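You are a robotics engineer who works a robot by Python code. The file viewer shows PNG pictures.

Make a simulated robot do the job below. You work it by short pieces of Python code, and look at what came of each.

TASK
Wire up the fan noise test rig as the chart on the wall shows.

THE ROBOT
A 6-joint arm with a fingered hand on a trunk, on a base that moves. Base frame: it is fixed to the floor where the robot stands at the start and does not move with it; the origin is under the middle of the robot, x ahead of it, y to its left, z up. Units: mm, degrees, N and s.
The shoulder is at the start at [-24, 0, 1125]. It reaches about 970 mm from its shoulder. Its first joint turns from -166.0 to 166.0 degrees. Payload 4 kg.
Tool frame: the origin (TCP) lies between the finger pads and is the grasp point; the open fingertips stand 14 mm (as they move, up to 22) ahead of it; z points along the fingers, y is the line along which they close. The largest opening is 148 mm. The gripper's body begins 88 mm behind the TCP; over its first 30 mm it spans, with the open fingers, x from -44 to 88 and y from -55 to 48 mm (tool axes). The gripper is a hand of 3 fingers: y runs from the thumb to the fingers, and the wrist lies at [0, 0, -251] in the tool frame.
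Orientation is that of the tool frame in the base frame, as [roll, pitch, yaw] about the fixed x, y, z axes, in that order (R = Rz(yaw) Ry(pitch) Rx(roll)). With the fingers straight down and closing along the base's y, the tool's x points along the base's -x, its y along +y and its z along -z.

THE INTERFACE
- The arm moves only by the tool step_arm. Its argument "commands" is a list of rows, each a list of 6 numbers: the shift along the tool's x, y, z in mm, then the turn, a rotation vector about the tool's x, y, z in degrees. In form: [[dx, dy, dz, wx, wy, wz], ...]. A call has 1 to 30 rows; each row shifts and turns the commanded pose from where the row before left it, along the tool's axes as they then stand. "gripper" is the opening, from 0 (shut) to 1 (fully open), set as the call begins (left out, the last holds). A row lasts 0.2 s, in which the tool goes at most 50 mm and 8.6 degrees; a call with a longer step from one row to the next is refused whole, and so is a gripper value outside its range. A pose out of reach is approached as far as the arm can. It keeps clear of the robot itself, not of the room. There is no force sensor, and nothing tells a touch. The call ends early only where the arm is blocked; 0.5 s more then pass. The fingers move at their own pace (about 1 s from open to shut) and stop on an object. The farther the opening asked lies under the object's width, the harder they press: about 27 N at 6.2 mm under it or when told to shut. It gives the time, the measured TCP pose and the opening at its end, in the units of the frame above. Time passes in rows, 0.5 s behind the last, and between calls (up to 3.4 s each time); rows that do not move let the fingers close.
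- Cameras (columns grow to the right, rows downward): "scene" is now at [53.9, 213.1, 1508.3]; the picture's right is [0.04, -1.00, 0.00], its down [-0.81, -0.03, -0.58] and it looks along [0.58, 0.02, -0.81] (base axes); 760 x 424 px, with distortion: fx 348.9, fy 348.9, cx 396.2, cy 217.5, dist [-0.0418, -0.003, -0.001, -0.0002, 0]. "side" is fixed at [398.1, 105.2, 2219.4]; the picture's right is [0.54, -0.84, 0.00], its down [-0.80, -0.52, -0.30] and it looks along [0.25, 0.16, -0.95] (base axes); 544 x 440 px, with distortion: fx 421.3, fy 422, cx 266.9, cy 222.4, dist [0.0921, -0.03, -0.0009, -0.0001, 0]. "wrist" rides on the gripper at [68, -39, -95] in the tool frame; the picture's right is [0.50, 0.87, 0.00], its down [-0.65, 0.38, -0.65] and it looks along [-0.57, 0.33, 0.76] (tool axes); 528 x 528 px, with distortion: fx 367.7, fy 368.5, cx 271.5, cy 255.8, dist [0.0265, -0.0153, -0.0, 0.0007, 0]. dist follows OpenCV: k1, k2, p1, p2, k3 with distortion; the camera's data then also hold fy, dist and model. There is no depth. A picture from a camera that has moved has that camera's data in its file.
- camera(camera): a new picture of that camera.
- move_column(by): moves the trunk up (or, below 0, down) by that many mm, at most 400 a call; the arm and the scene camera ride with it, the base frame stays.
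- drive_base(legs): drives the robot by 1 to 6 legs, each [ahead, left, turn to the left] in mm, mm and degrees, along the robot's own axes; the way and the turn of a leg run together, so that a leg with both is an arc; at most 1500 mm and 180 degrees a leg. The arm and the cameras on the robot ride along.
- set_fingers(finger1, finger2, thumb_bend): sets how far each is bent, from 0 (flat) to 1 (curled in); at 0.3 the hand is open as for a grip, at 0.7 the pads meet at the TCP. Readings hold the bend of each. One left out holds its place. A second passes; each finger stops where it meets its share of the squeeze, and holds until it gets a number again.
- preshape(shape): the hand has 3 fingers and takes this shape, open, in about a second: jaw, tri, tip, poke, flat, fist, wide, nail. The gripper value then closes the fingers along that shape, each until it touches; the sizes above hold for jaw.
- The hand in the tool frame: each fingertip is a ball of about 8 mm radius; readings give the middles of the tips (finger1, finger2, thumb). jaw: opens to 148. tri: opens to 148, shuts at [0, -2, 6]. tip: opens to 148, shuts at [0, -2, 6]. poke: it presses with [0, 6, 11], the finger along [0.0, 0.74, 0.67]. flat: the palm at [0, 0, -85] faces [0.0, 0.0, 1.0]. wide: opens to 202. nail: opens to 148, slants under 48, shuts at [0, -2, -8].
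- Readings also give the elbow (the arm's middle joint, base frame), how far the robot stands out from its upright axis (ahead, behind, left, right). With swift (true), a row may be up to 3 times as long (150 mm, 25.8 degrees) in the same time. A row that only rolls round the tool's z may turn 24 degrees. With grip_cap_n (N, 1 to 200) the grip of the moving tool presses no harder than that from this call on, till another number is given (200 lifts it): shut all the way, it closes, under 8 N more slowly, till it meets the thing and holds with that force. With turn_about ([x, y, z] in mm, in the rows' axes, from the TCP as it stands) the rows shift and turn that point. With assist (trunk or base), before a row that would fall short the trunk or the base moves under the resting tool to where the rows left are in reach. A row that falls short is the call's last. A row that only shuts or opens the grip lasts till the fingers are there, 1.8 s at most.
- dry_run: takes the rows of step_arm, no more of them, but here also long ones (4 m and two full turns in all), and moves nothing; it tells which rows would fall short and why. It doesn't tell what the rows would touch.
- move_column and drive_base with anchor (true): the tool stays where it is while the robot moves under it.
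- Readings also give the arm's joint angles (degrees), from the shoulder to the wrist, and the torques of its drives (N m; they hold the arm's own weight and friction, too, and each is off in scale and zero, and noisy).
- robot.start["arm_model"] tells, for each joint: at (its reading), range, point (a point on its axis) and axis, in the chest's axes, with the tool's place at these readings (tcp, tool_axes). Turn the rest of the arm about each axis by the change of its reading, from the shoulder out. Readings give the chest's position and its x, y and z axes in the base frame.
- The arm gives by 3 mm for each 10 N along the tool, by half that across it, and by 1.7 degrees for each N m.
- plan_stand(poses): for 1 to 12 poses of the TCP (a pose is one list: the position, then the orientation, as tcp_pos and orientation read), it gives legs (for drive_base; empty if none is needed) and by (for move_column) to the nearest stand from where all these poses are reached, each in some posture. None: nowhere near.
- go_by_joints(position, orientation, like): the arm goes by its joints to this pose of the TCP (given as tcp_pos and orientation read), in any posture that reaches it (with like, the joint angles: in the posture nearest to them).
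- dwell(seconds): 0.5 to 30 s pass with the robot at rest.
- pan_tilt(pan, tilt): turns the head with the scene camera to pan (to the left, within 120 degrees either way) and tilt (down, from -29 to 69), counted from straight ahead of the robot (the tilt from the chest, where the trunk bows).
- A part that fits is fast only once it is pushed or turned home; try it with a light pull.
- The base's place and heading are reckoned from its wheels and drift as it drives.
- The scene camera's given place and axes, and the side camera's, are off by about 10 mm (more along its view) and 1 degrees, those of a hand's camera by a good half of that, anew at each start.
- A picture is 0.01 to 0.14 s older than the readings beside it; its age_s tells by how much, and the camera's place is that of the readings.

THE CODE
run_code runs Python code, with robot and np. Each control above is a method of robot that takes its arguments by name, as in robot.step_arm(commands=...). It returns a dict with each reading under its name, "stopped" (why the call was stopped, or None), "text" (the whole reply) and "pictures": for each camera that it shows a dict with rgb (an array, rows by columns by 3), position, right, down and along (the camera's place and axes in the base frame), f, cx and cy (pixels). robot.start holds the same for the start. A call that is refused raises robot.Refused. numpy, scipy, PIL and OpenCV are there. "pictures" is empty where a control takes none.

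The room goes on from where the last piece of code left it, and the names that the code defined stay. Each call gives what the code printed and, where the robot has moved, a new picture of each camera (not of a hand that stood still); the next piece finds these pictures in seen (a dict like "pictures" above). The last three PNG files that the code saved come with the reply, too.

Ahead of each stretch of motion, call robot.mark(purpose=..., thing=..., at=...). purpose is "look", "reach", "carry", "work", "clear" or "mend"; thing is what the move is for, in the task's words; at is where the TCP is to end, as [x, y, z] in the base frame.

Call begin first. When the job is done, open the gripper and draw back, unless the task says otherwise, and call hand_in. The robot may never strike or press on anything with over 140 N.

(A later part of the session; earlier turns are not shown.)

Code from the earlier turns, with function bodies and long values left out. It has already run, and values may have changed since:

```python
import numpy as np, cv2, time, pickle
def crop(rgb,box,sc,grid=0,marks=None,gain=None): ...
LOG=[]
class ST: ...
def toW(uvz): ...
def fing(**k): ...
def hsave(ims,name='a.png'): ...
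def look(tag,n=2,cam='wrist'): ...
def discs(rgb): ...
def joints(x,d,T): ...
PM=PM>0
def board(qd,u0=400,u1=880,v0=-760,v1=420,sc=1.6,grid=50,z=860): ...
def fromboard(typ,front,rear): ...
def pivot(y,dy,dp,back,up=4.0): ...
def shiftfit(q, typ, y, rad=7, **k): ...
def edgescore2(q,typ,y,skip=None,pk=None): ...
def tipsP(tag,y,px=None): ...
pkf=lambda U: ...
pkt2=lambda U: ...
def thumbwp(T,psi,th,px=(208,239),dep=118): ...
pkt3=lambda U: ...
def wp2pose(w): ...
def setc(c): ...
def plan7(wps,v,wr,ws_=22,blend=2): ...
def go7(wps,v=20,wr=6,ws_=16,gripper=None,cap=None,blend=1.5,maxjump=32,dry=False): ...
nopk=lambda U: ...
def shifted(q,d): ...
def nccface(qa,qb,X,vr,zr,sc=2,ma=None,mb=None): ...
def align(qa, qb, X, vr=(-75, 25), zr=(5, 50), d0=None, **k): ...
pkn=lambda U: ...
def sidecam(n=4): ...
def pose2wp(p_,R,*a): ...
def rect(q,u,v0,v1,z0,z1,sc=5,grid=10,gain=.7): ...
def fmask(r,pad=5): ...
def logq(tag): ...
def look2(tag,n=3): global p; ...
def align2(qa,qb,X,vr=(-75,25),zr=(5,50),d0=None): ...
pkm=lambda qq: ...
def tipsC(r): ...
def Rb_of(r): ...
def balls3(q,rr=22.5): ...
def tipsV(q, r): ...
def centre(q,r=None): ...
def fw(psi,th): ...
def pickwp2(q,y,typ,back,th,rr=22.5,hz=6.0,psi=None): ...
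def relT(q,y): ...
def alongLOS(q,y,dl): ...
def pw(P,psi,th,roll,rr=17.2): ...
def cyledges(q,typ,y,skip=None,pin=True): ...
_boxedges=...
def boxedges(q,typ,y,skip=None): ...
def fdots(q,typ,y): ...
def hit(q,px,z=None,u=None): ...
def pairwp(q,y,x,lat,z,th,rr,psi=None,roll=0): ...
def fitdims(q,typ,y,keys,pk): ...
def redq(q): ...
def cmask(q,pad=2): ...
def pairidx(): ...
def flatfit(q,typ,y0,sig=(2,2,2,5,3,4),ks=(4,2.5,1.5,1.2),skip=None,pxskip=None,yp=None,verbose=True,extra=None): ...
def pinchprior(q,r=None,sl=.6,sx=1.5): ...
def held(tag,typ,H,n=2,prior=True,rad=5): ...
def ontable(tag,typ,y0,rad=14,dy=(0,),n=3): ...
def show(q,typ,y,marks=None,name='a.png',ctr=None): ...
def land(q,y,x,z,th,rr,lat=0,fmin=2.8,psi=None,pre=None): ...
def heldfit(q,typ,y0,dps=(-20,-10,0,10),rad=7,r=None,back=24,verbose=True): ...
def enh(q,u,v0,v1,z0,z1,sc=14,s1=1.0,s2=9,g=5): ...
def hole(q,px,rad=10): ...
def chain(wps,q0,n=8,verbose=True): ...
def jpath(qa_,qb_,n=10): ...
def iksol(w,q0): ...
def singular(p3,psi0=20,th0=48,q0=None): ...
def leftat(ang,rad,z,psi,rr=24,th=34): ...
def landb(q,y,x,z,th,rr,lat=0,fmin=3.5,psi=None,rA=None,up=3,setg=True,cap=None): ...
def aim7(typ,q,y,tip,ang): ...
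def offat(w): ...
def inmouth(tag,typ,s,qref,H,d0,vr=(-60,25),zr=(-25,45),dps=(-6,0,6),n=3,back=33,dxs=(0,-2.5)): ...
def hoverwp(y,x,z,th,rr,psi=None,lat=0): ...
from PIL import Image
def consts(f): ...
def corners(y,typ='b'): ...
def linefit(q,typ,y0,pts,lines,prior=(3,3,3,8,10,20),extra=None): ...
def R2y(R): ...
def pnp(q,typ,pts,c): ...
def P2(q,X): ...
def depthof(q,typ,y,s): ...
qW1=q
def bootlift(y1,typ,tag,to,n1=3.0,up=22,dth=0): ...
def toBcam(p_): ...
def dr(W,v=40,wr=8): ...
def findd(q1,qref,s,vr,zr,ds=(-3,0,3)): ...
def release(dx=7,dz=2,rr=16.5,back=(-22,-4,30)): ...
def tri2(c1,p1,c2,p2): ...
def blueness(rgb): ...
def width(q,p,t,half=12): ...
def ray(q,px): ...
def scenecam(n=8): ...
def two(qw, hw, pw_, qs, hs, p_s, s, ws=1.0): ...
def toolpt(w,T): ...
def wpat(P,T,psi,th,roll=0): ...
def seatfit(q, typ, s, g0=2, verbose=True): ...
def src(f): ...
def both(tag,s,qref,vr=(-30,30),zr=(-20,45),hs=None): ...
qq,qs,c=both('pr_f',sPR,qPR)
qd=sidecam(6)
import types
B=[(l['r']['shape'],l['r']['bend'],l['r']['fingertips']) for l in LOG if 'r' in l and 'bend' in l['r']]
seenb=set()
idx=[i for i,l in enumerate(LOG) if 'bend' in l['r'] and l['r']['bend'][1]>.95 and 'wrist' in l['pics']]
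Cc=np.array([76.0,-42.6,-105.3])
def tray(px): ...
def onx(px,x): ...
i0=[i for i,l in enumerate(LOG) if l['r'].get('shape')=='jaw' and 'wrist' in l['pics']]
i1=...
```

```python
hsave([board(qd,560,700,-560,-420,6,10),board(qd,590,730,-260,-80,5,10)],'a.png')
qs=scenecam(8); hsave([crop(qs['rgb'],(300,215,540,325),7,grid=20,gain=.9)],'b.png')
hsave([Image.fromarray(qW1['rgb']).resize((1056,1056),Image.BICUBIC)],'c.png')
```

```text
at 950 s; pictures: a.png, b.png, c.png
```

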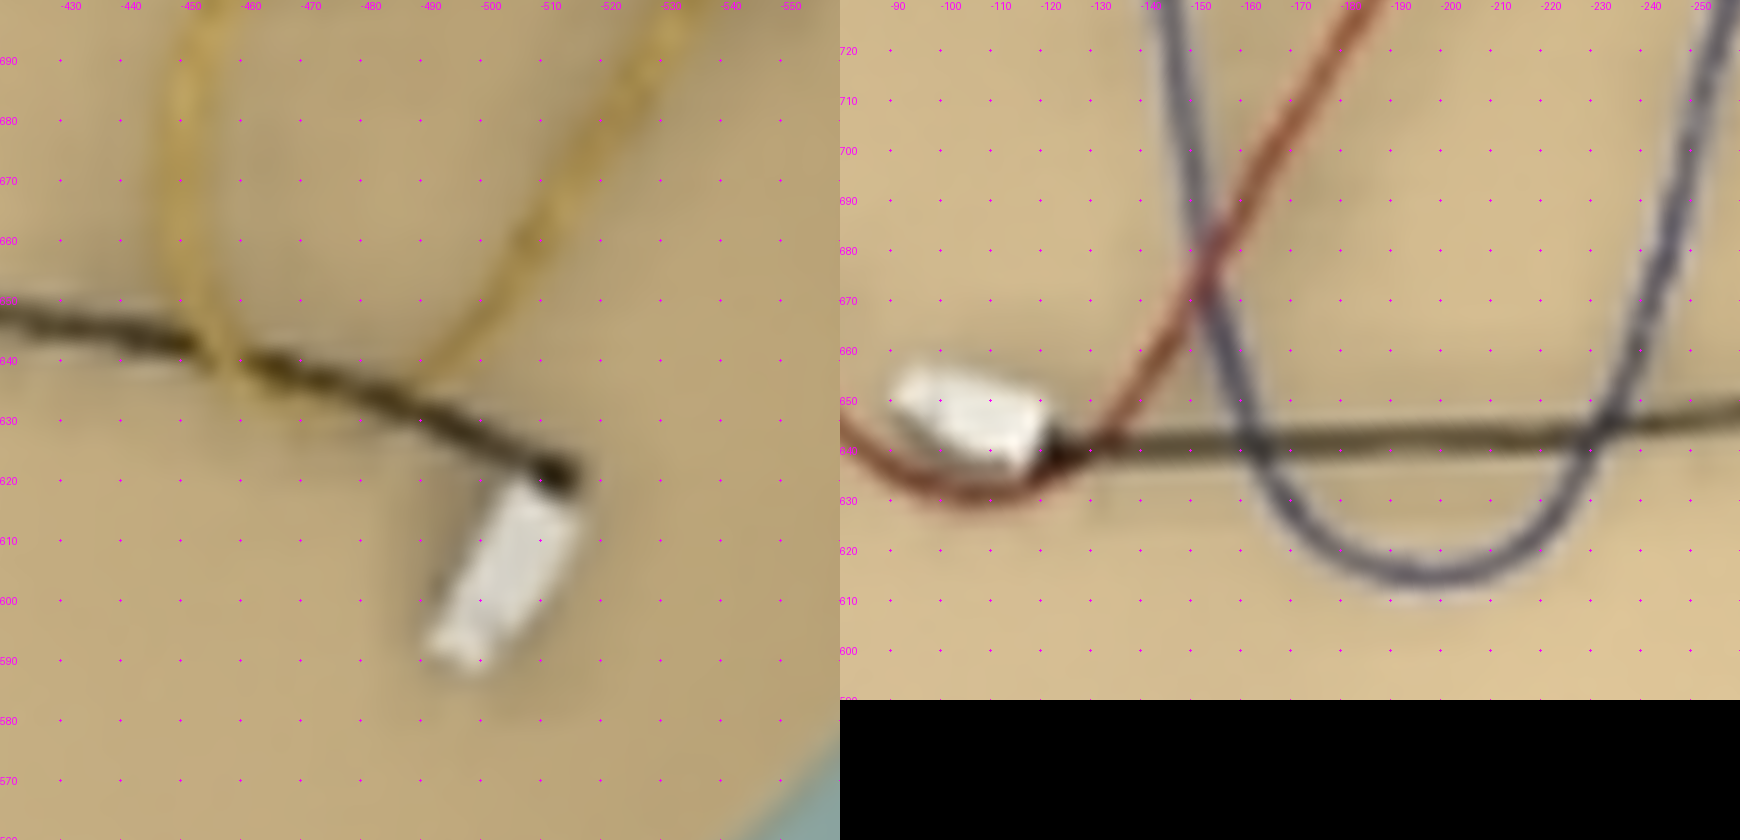

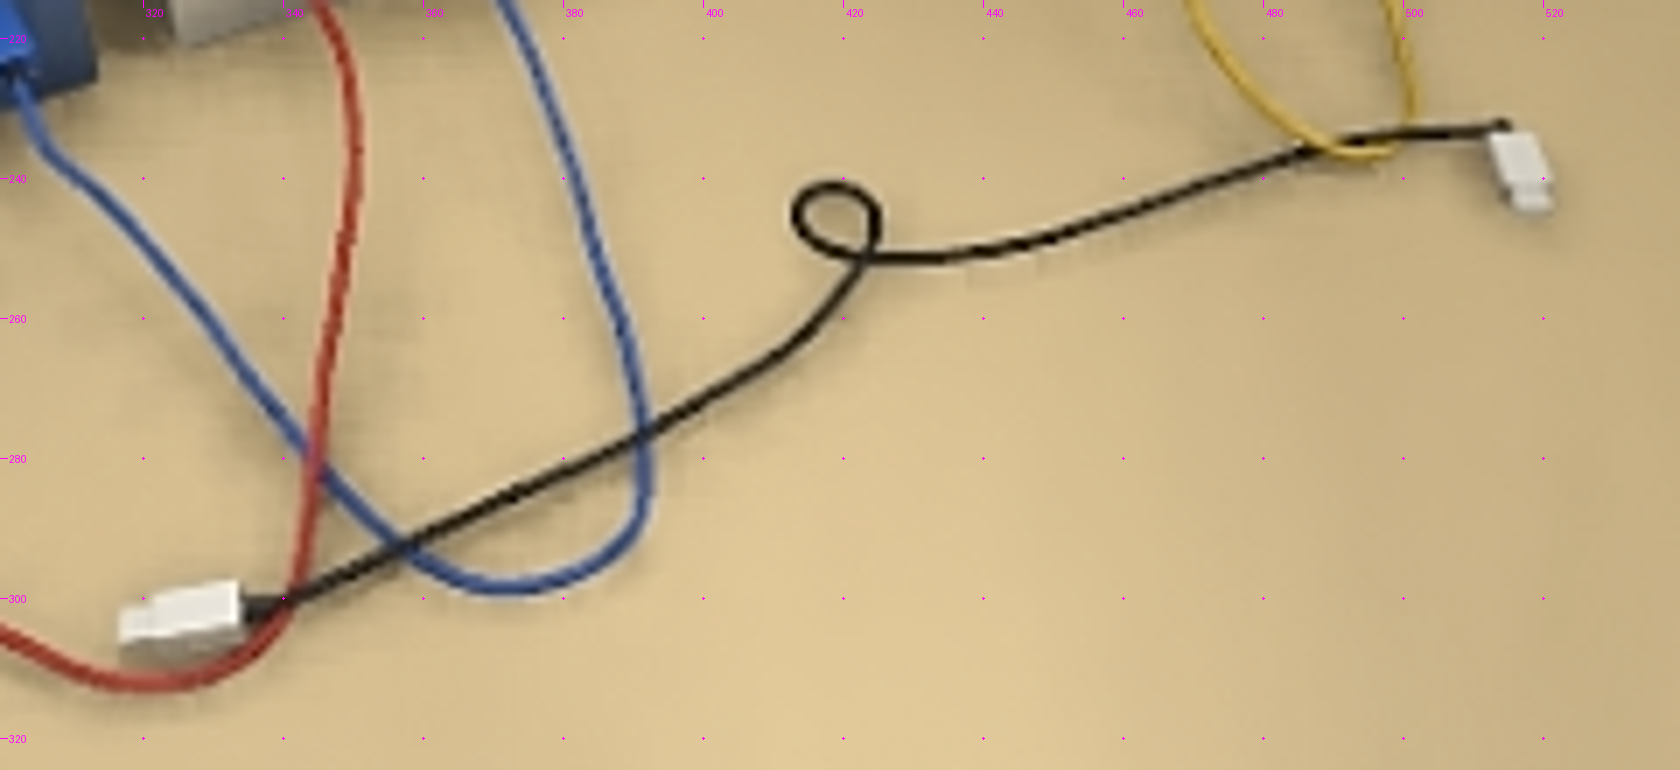

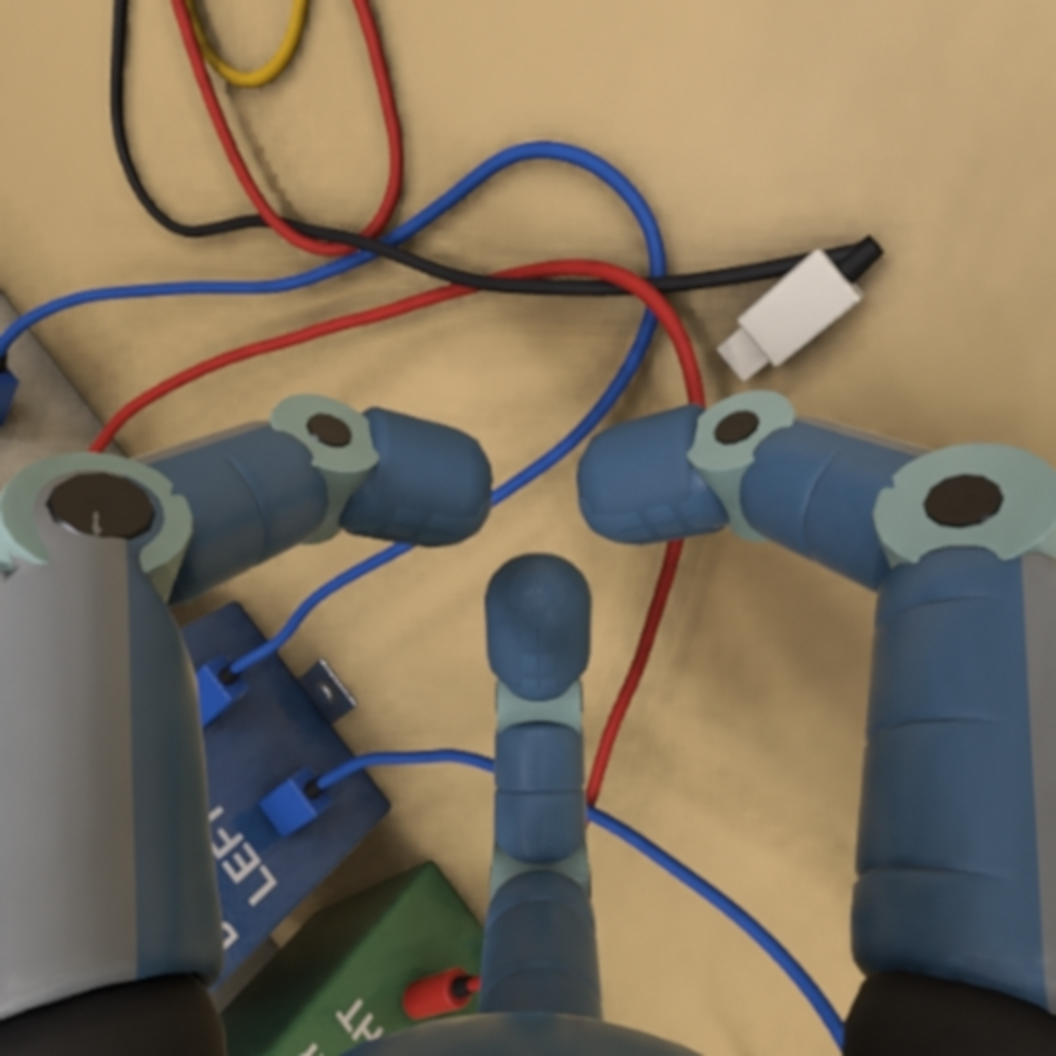

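```python
ST.thing="first black cable's right plug (for GREEN FAN)"
B=np.array([621.5,-513.5]); yD=fromboard('w',(596.5,-499),(616.5,-509)); print(yD)
def fingerwp(q_,P,k,psi,th):
    T=np.array(ST.r['fingertips'])[k]; w=wpat(np.array(P,float),T,psi,th); return w
robot.mark(purpose="reach", thing=ST.thing, at=list(np.round(toW(np.array([600,-490,890.])),0)))
r=robot.set_fingers(thumb_bend=1.0); ST.r=r; print(r['fingertips'],r['bend'])
p_,r_=look('th_a',3); hsave([crop(p_['rgb'],(0,100,528,528),2,grid=40,gain=.7)],'a.png')
qs=scenecam(6); hsave([crop(qs['rgb'],(470,90,590,190),8,grid=20,gain=.9)],'b.png')
```

```text
[ 596.84 -499.17  861.6   153.43    0.      0.  ]
[[15.1, 7.7, -8.1], [-14.0, 8.0, -8.2], [0.3, 15.5, -26.2]] [0.71, 0.71, 0.91]
at 951 s; pictures: scene, wrist, side, a.png, b.png
```

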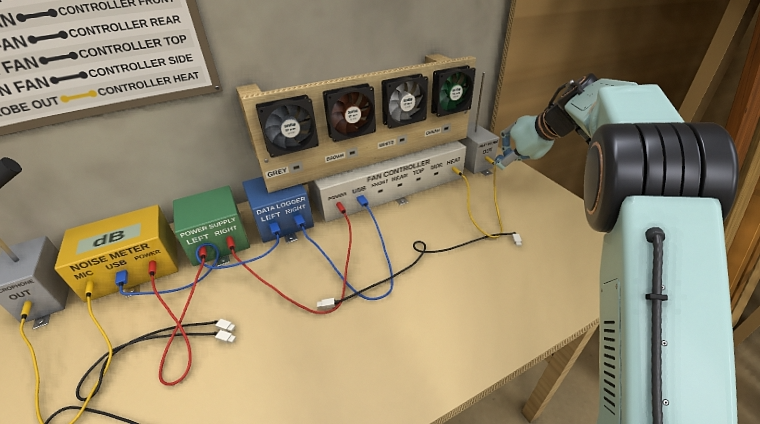

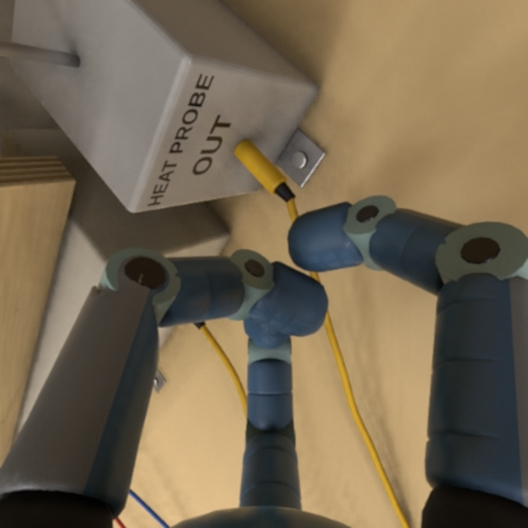

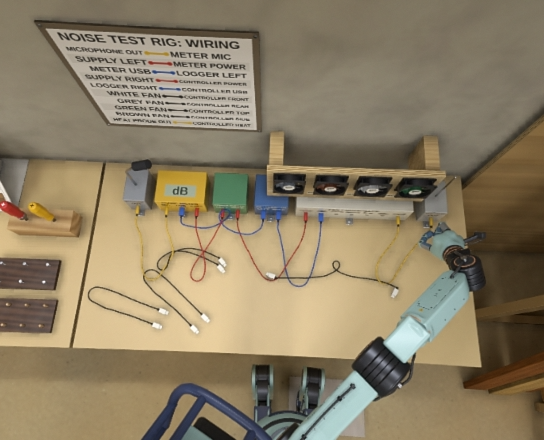

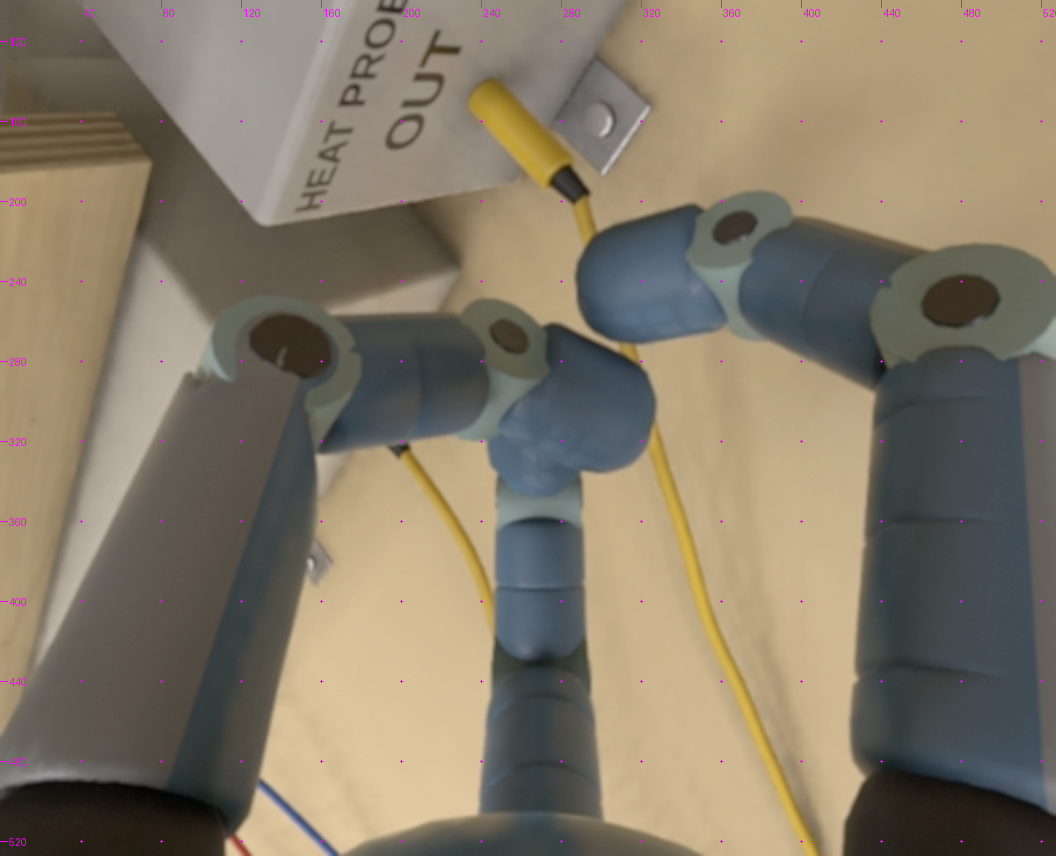

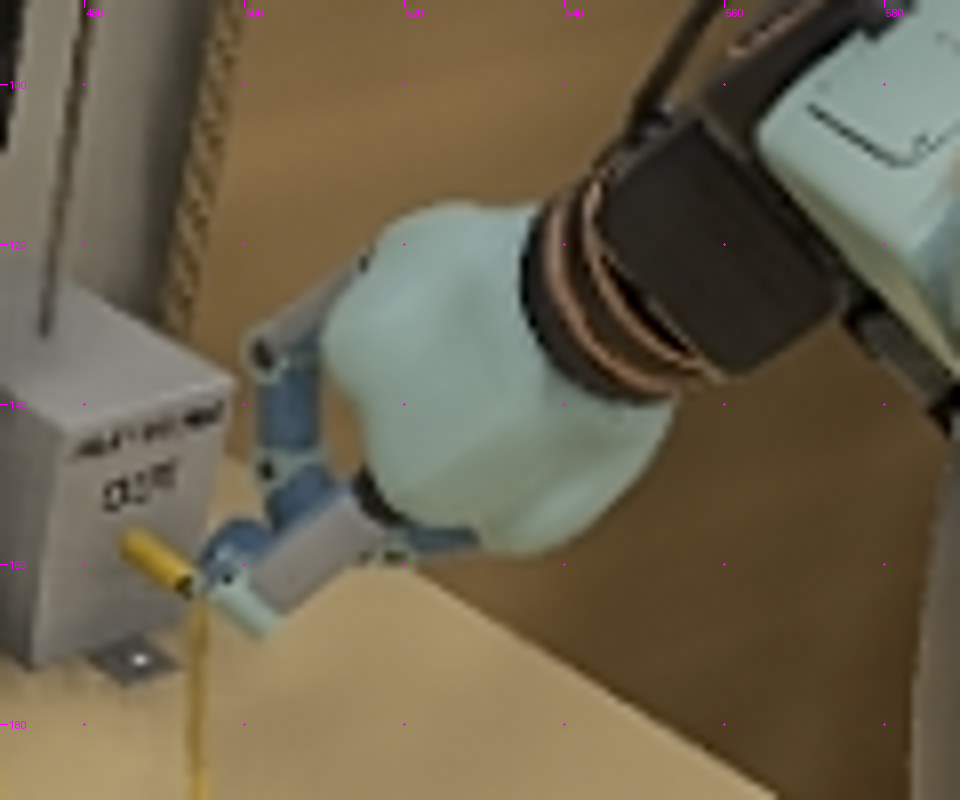

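```python
p_,r_=look('th_b',3); print(ST.r['fingertips'],ST.r['bend'],ST.r['time']); hsave([crop(p_['rgb'],(0,100,528,528),2,grid=40,gain=.7)],'a.png')
print('M',onx((144,272),11),'D',onx((254,268),9.5))
```

```text
[[15.1, 7.7, -8.1], [-14.0, 8.0, -8.2], [0.3, 15.5, -26.2]] [0.71, 0.71, 0.91] 951.1
M [ 11.   -38.71 -43.75] D [  9.5   -9.94 -25.95]
at 951 s; pictures: a.png
```

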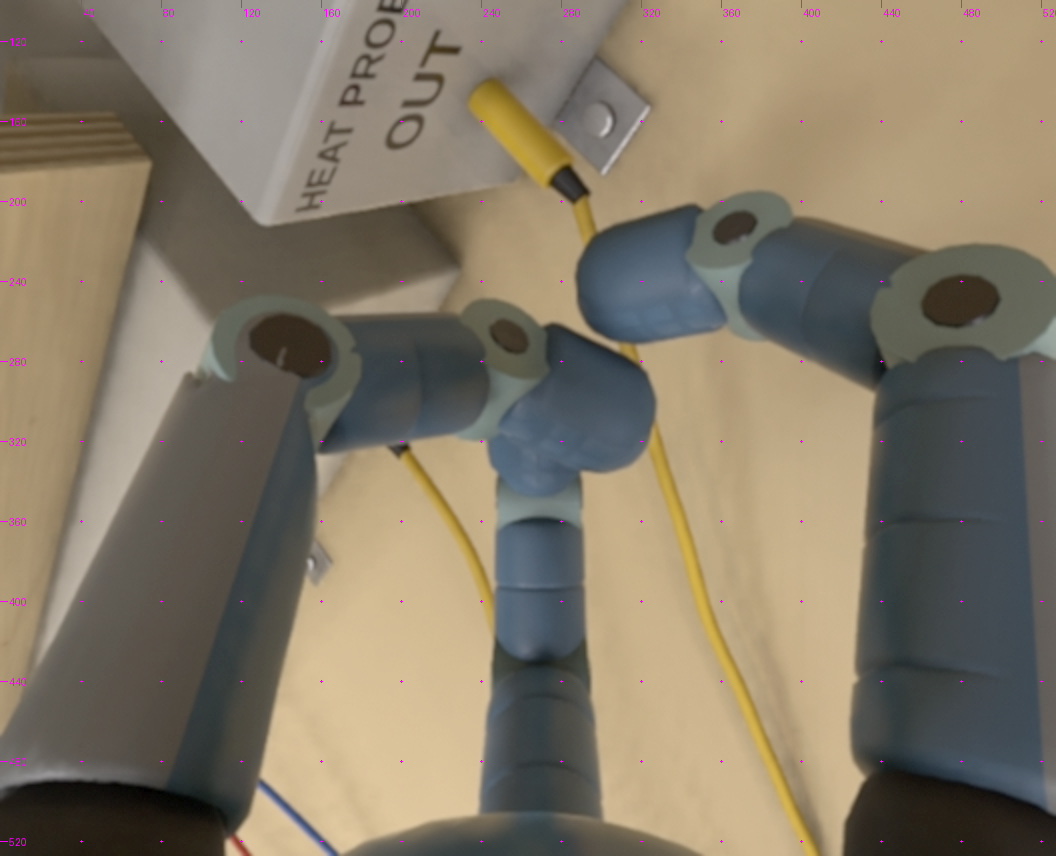

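```python
r=robot.set_fingers(finger1=.67,finger2=.67,thumb_bend=1.0); ST.r=r; print(r['fingertips'],r['bend'])
p_,r_=look('th_c',3); print(ST.r['fingertips']); hsave([crop(p_['rgb'],(0,100,528,528),2,grid=40,gain=.7)],'a.png')
```

```text
[[7.2, 2.9, -2.3], [-7.3, 2.8, -1.7], [-0.5, 27.0, -42.0]] [0.73, 0.73, 1.0]
[[7.2, 2.9, -2.3], [-7.3, 2.8, -1.7], [-0.5, 27.0, -42.0]]
at 952 s; pictures: scene, wrist, side, a.png
```

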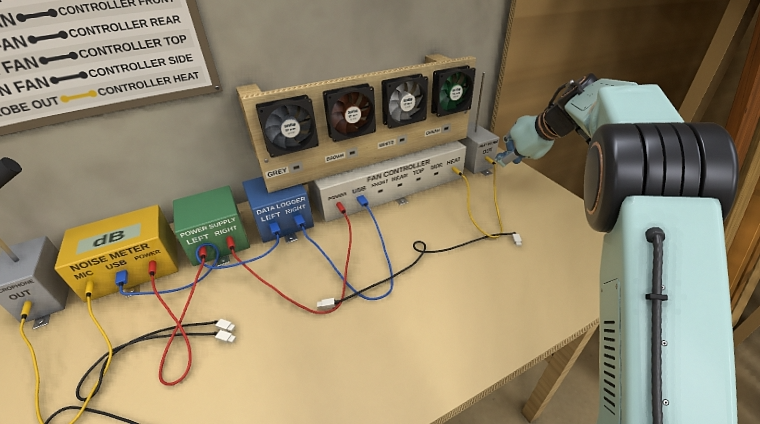

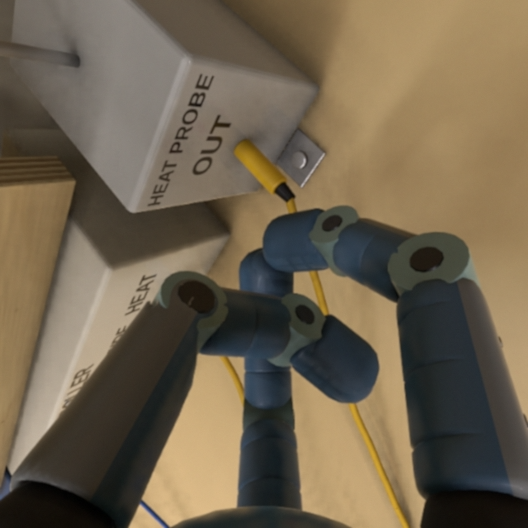

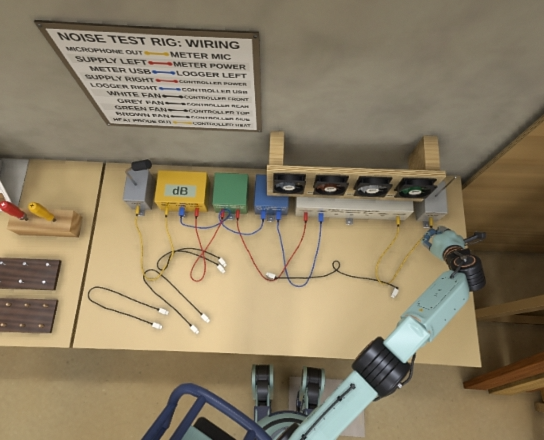

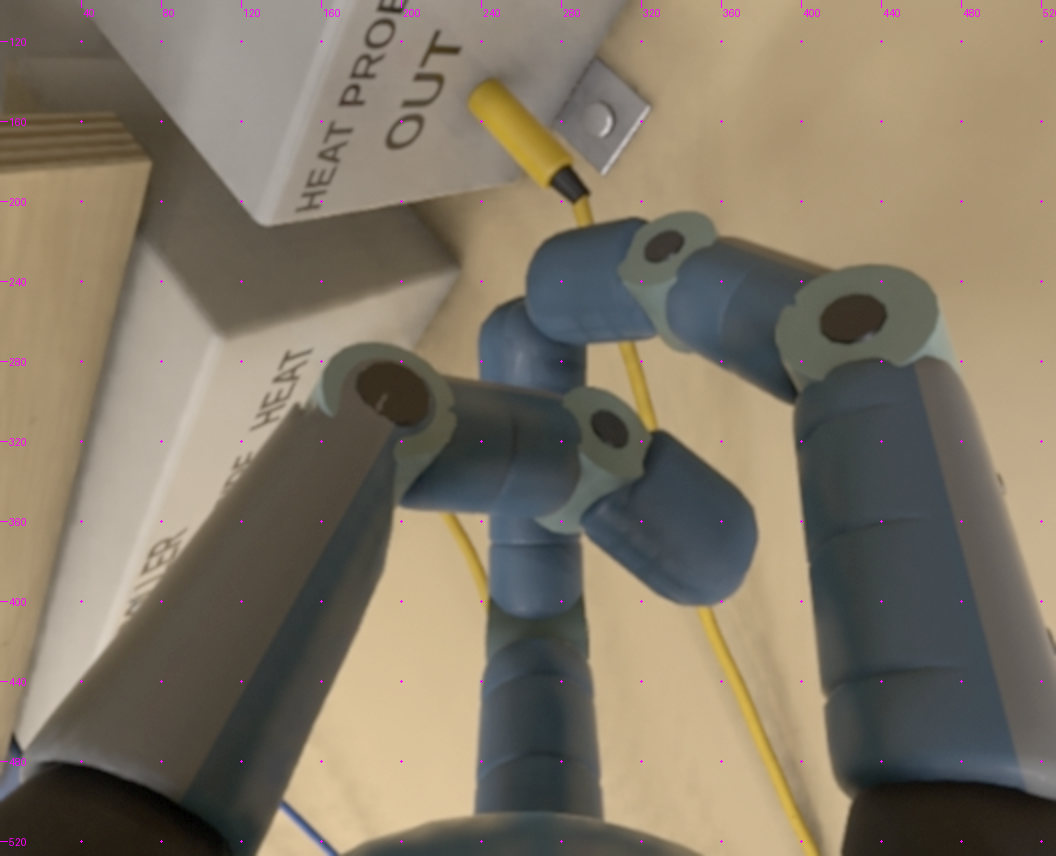

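```python
print('M',onx((196,296),11),'D',onx((304,314),9.5))
r=robot.set_fingers(finger1=.665,finger2=.665); ST.r=r; print(r['fingertips'],r['bend'])
p_,r_=look('th_d',3); print(ST.r['fingertips']); hsave([crop(p_['rgb'],(0,100,528,528),2,grid=40,gain=.7)],'a.png')
```

```text
M [ 11.   -25.74 -45.37] D [  9.5    6.64 -36.6 ]
[[13.3, 6.5, 6.5], [-13.1, 7.7, 6.1], [-0.5, 27.0, -42.0]] [0.66, 0.66, 1.0]
[[13.3, 6.5, 6.5], [-13.1, 7.7, 6.1], [-0.5, 27.0, -42.0]]
at 953 s; pictures: scene, wrist, side, a.png
```

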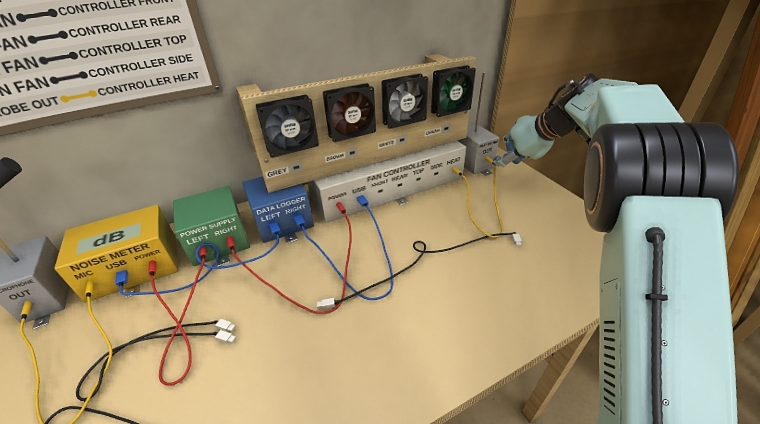

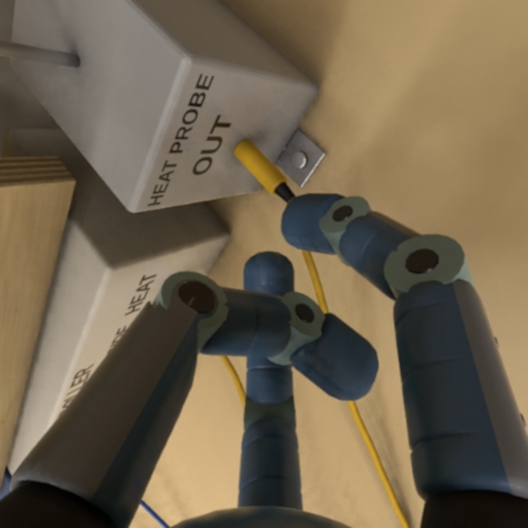

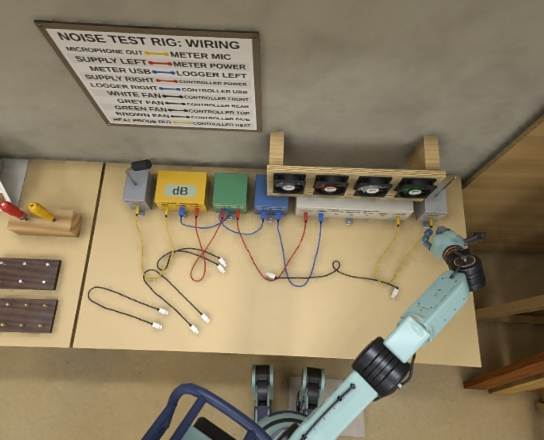

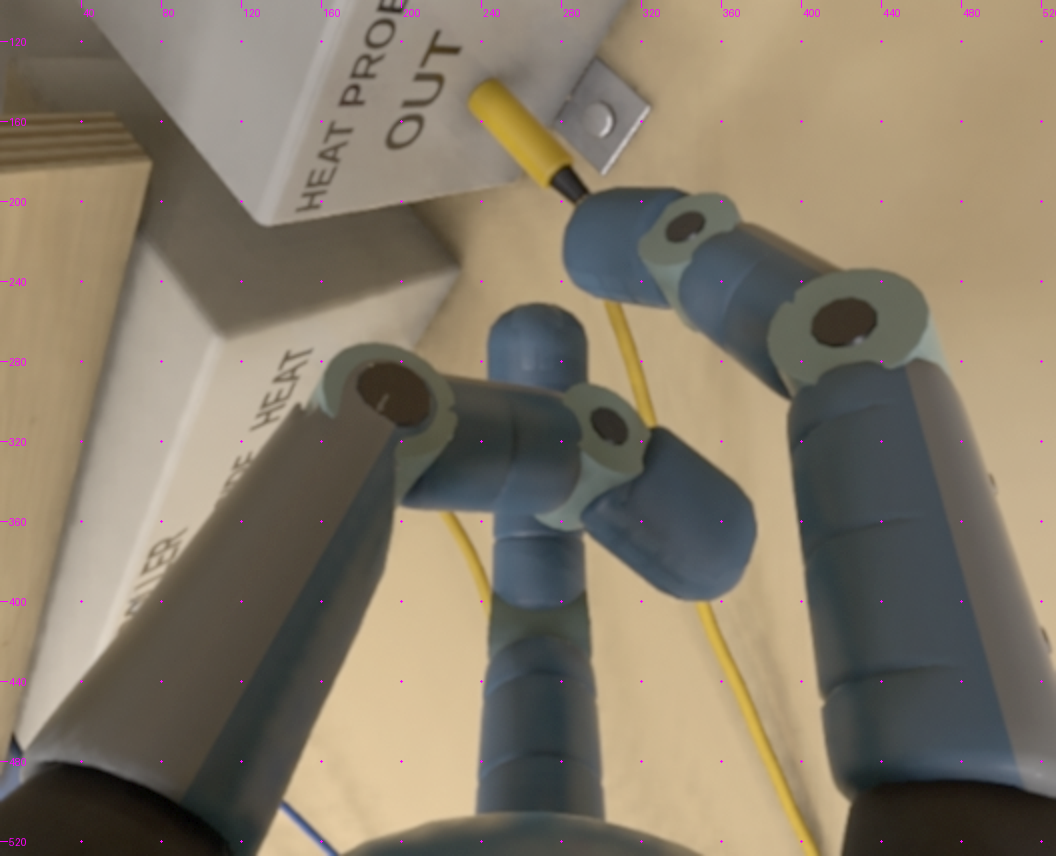

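```python
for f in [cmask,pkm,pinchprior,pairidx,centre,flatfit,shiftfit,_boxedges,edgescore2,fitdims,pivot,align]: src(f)
n1=np.array([0.5,-0.866,0])
def onpl(px,n,o): d=tray(px); return Cc+d*(o-Cc@n)/(d@n)
for px,o in (((342,212),9.5),((421,260),11)):
    X=onpl(px,n1,o)-o*n1; print(X, np.hypot(*X[:2]))
```

```text
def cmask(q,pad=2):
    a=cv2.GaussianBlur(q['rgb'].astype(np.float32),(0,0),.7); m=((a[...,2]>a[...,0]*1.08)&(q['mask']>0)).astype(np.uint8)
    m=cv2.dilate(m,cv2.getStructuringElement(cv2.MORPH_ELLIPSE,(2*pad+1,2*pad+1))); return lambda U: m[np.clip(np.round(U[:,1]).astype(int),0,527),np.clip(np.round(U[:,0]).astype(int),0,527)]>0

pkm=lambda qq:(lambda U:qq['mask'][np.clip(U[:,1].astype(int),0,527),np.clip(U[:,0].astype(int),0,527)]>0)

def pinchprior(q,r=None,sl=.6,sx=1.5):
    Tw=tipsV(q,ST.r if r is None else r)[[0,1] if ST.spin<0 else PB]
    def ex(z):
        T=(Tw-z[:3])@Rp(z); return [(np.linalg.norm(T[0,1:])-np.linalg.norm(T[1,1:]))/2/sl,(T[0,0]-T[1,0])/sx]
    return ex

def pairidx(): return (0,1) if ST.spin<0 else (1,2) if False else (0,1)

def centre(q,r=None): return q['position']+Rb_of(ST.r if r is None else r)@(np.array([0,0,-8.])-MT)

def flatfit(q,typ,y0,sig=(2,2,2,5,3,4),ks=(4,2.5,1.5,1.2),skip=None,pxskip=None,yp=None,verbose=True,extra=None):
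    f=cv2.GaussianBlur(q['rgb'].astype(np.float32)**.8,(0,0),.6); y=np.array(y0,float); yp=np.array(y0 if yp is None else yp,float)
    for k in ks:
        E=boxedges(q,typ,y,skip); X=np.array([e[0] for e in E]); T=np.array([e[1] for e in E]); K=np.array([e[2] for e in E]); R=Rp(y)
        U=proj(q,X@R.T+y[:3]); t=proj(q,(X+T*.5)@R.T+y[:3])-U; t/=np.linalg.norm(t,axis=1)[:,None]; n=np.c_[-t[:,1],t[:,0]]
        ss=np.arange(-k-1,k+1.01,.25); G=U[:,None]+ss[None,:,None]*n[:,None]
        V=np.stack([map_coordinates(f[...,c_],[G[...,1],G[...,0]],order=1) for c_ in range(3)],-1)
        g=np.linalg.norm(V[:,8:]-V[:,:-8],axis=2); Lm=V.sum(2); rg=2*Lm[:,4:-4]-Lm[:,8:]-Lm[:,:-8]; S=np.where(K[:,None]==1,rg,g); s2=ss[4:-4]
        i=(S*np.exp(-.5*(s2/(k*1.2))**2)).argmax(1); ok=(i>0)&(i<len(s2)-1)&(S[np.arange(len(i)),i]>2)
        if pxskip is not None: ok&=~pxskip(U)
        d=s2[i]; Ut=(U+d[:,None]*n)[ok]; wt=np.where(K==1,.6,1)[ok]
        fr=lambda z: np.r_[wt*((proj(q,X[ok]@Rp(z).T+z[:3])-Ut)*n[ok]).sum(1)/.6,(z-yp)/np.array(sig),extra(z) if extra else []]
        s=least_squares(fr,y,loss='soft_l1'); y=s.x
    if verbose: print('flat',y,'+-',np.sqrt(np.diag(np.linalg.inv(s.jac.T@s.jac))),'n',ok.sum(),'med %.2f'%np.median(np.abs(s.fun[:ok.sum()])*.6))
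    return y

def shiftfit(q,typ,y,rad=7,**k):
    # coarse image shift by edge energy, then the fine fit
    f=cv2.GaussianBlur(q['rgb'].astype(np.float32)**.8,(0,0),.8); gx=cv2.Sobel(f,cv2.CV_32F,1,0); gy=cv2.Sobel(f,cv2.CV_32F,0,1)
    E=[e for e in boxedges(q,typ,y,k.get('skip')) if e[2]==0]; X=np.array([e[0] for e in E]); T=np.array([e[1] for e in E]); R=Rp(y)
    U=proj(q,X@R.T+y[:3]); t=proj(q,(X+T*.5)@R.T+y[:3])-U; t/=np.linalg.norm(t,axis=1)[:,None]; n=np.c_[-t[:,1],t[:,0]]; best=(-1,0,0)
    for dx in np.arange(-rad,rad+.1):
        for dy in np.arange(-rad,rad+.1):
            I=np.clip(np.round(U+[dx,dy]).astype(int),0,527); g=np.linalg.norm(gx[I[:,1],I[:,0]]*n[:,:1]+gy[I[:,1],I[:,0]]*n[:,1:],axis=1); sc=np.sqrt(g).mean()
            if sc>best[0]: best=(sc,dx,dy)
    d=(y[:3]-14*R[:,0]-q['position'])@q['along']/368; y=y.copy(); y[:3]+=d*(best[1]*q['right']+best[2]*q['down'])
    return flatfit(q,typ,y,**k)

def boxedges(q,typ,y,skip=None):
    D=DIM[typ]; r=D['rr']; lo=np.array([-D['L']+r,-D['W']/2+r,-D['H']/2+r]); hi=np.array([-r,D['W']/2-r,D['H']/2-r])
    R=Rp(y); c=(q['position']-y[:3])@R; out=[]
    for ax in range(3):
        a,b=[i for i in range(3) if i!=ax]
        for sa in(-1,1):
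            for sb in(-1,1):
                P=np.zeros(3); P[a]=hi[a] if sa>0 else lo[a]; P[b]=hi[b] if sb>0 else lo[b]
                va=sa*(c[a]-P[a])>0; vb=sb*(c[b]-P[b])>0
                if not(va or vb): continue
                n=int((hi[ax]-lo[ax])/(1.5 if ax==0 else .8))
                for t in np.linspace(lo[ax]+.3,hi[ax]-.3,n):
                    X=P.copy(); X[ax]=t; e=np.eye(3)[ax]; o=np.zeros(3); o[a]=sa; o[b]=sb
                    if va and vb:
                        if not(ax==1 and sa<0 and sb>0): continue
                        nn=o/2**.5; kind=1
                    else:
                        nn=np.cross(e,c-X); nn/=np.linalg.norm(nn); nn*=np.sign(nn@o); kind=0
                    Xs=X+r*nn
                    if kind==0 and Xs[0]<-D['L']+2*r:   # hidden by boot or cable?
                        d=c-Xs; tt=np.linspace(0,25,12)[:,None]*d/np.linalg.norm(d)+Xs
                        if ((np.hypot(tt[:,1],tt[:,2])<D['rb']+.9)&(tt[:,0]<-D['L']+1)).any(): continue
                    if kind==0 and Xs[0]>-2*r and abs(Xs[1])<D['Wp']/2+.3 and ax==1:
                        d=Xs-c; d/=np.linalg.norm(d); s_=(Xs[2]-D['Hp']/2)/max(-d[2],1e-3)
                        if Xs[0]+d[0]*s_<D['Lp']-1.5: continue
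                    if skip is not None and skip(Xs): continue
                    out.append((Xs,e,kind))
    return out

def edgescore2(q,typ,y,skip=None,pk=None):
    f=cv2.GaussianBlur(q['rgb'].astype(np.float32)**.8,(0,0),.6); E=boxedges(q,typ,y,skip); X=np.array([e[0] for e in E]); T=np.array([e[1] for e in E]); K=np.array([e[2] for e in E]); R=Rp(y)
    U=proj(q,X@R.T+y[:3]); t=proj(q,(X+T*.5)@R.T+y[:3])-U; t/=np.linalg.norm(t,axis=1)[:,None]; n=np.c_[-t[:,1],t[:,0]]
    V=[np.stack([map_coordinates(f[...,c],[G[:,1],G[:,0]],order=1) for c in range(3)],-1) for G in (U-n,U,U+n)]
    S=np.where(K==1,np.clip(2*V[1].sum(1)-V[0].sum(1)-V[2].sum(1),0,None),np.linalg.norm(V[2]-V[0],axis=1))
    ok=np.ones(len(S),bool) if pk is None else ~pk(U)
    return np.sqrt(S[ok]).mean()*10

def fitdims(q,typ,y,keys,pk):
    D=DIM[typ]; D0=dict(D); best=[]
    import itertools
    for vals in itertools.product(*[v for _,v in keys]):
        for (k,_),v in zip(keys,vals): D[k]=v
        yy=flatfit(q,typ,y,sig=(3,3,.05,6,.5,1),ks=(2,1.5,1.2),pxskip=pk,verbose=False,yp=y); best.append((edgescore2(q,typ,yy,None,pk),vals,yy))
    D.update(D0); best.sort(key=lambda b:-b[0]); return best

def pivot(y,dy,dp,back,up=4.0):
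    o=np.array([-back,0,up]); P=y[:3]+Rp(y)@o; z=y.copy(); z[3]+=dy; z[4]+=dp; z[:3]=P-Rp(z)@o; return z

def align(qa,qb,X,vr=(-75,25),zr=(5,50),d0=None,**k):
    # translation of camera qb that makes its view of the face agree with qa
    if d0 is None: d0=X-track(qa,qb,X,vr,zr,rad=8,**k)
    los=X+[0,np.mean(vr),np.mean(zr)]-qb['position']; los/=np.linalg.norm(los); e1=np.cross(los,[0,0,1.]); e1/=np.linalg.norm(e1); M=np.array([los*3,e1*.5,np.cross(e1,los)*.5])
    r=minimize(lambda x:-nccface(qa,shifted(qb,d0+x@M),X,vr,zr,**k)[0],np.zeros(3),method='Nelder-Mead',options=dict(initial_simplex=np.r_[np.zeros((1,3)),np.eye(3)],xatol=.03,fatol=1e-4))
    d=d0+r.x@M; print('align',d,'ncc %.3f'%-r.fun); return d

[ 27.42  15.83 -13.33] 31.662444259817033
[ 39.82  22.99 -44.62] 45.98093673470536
at 953 s; pictures: none, as the robot has not moved
```

```python
_fmask=fmask
def tpx(X):
    d=np.array(X,float)-Cc; Rt=Rb_of(ST.r); 
    if not hasattr(ST,'camax'): ST.camax=np.array([Rt.T@qq['right'],Rt.T@qq['down'],Rt.T@qq['along']])
    c=ST.camax@d; return np.array([271.5+367.7*c[0]/c[2],255.8+368.5*c[1]/c[2],c[2]])
def fmask(r,pad=4):
    if r['fingertips'][2][1]<10: return _fmask(r,pad)
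    m=np.zeros((528,528),np.uint8)
    def caps(P):
        for a,b in zip(P[:-1],P[1:]):
            for f in np.linspace(0,1,25): c=np.array(a)*(1-f)+np.array(b)*f; cv2.circle(m,(int(c[0]),int(c[1])),int(c[2]+pad),1,-1)
    T=np.array(r['fingertips']); a=tpx(T[0]); b=tpx(T[1])
    caps([(a[0],a[1],8.6*368/a[2]),(a[0]+38,a[1]+2,34),(a[0]+118,270,45),(455,500,60)])
    caps([(b[0],b[1],8.6*368/b[2]),(269,400,25),(270,520,32)])
    caps([(65,500,55),(188,305,38),(300,326,37),(342,364,38)])
    m[500:]=1; return m.astype(PM.dtype)
q=look2('th_e',1); im=q['rgb'].copy(); im[q['mask']>0]//=2; hsave([Image.fromarray(im)],'a.png'); print(tpx(ST.r['fingertips'][0]),tpx(ST.r['fingertips'][1]))
def pairT(): return np.array(ST.r['fingertips'])[:2].mean(0)
def tipwp(q,P,psi,th,k=None,roll=0):
    # waypoint that brings the pair's middle (or fingertip k) to P, in the frame of picture q (None: by the standing offset)
    T=pairT() if k is None else np.array(ST.r['fingertips'])[k]
    if q is None:
        w=wpat(np.array(P,float),T,psi,th,roll); w[:3]-=offat(w); return w
    V=tipsV(q,ST.r); V=V[:2].mean(0) if k is None else V[k]; off=V-toolpt(ST.w,T)
    w=wpat(np.array(P,float)-off,T,psi,th,roll); w[:3]-=offat(w)-offat(ST.w); return w
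V=tipsV(q,ST.r)[:2].mean(0); print(V-toolpt(ST.w,pairT()), offat(ST.w))
pol=lambda a,rr_: np.array([rr_*np.cos(np.radians(a)),rr_*np.sin(np.radians(a))])
Ps=np.r_[B+pol(126,31),ST.zt+7]
hv=tipwp(None,Ps+np.r_[pol(55,14),24],-125,44,k=1); print(hv)
S,_=singular(np.array([700,-575,965.]),0,48,q0=[30,3,0,114,-87,2,-90]); dS=np.array([22,-8,0,15,0,0]); print(S)
W=[S+dS*1.7+[0,0,-5,0,-2,0],S+dS,S-dS,np.r_[640,-510,945,-95,47,0],hv]
dr(W,25,8); go7(W,v=25,wr=8,dry=True)
```

```text
[300.55 217.39 136.1 ] [268.43 265.25 151.2 ]
[ 3.28  0.17 -5.53] [ 5.81 -0.27 -4.75]
[ 606.56 -461.19  908.68 -125.     44.      0.  ]
[ 700.   -575.    965.    -40.74   54.43    0.  ]
18 [ 0.  12.3] q1 min 13.0 every row is in reach

dry 18 0.0 12.5 [[44, 32, 68, -127, -45, -69], [43, 20, 91, -106, -29, -84], [39, 14, 101, -91, -13, -88], [33, 10, 105, -83, 5, -84], [27, 10, 105, -73, 23, -83], [21, 11, 101, -62, 40, -81], [17, 15, 95, -54, 55, -76], [15, 19, 90, -47, 68, -68], [14, 23, 86, -40, 78, -59]] [ 13.  23.   0.  85. -39.  80. -56.]
at 953 s; pictures: scene, wrist, side, a.png
```

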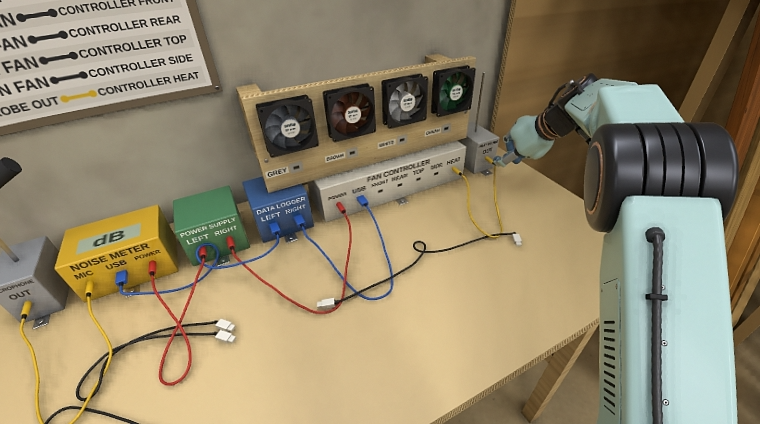

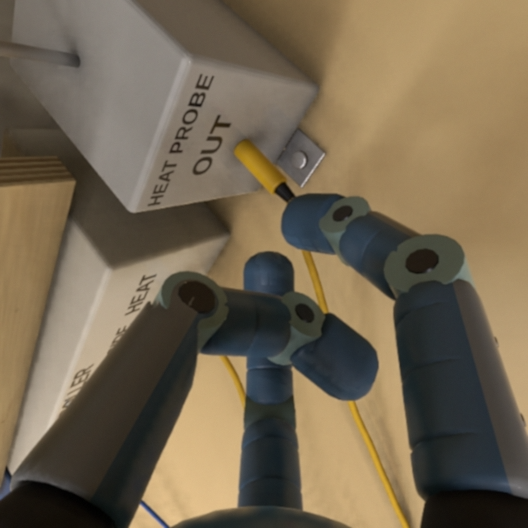

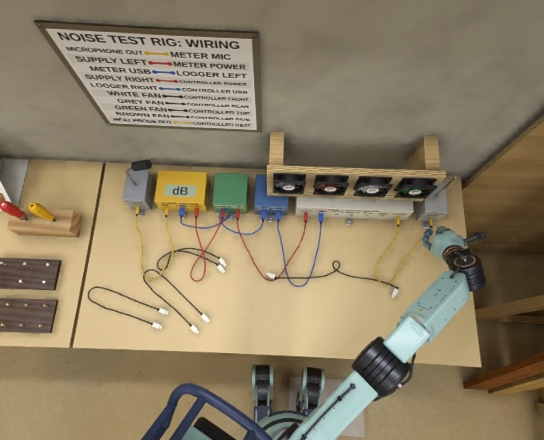

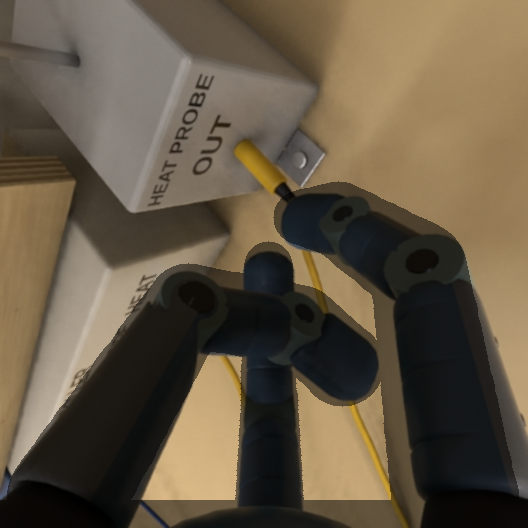

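```python
robot.mark(purpose="reach", thing=ST.thing, at=list(np.round(toW(hv[:3]),0)))
r=go7(W,v=[25,25,25,25,16],wr=8)
q=look2('d_a',4); show(q,'w',yD)
```

```text
t 957.4 18 rows; at [ 606.56 -461.19  908.68 -125.     44.      0.  ] -120.00000000000003 err [-4.28  0.64  0.17 -0.18 -0.    0.  ] q [13.7, 23.0, 0.0, 85.6, -38.5, 79.7, -55.8]
at 957 s; pictures: scene, wrist, side, a.png
```

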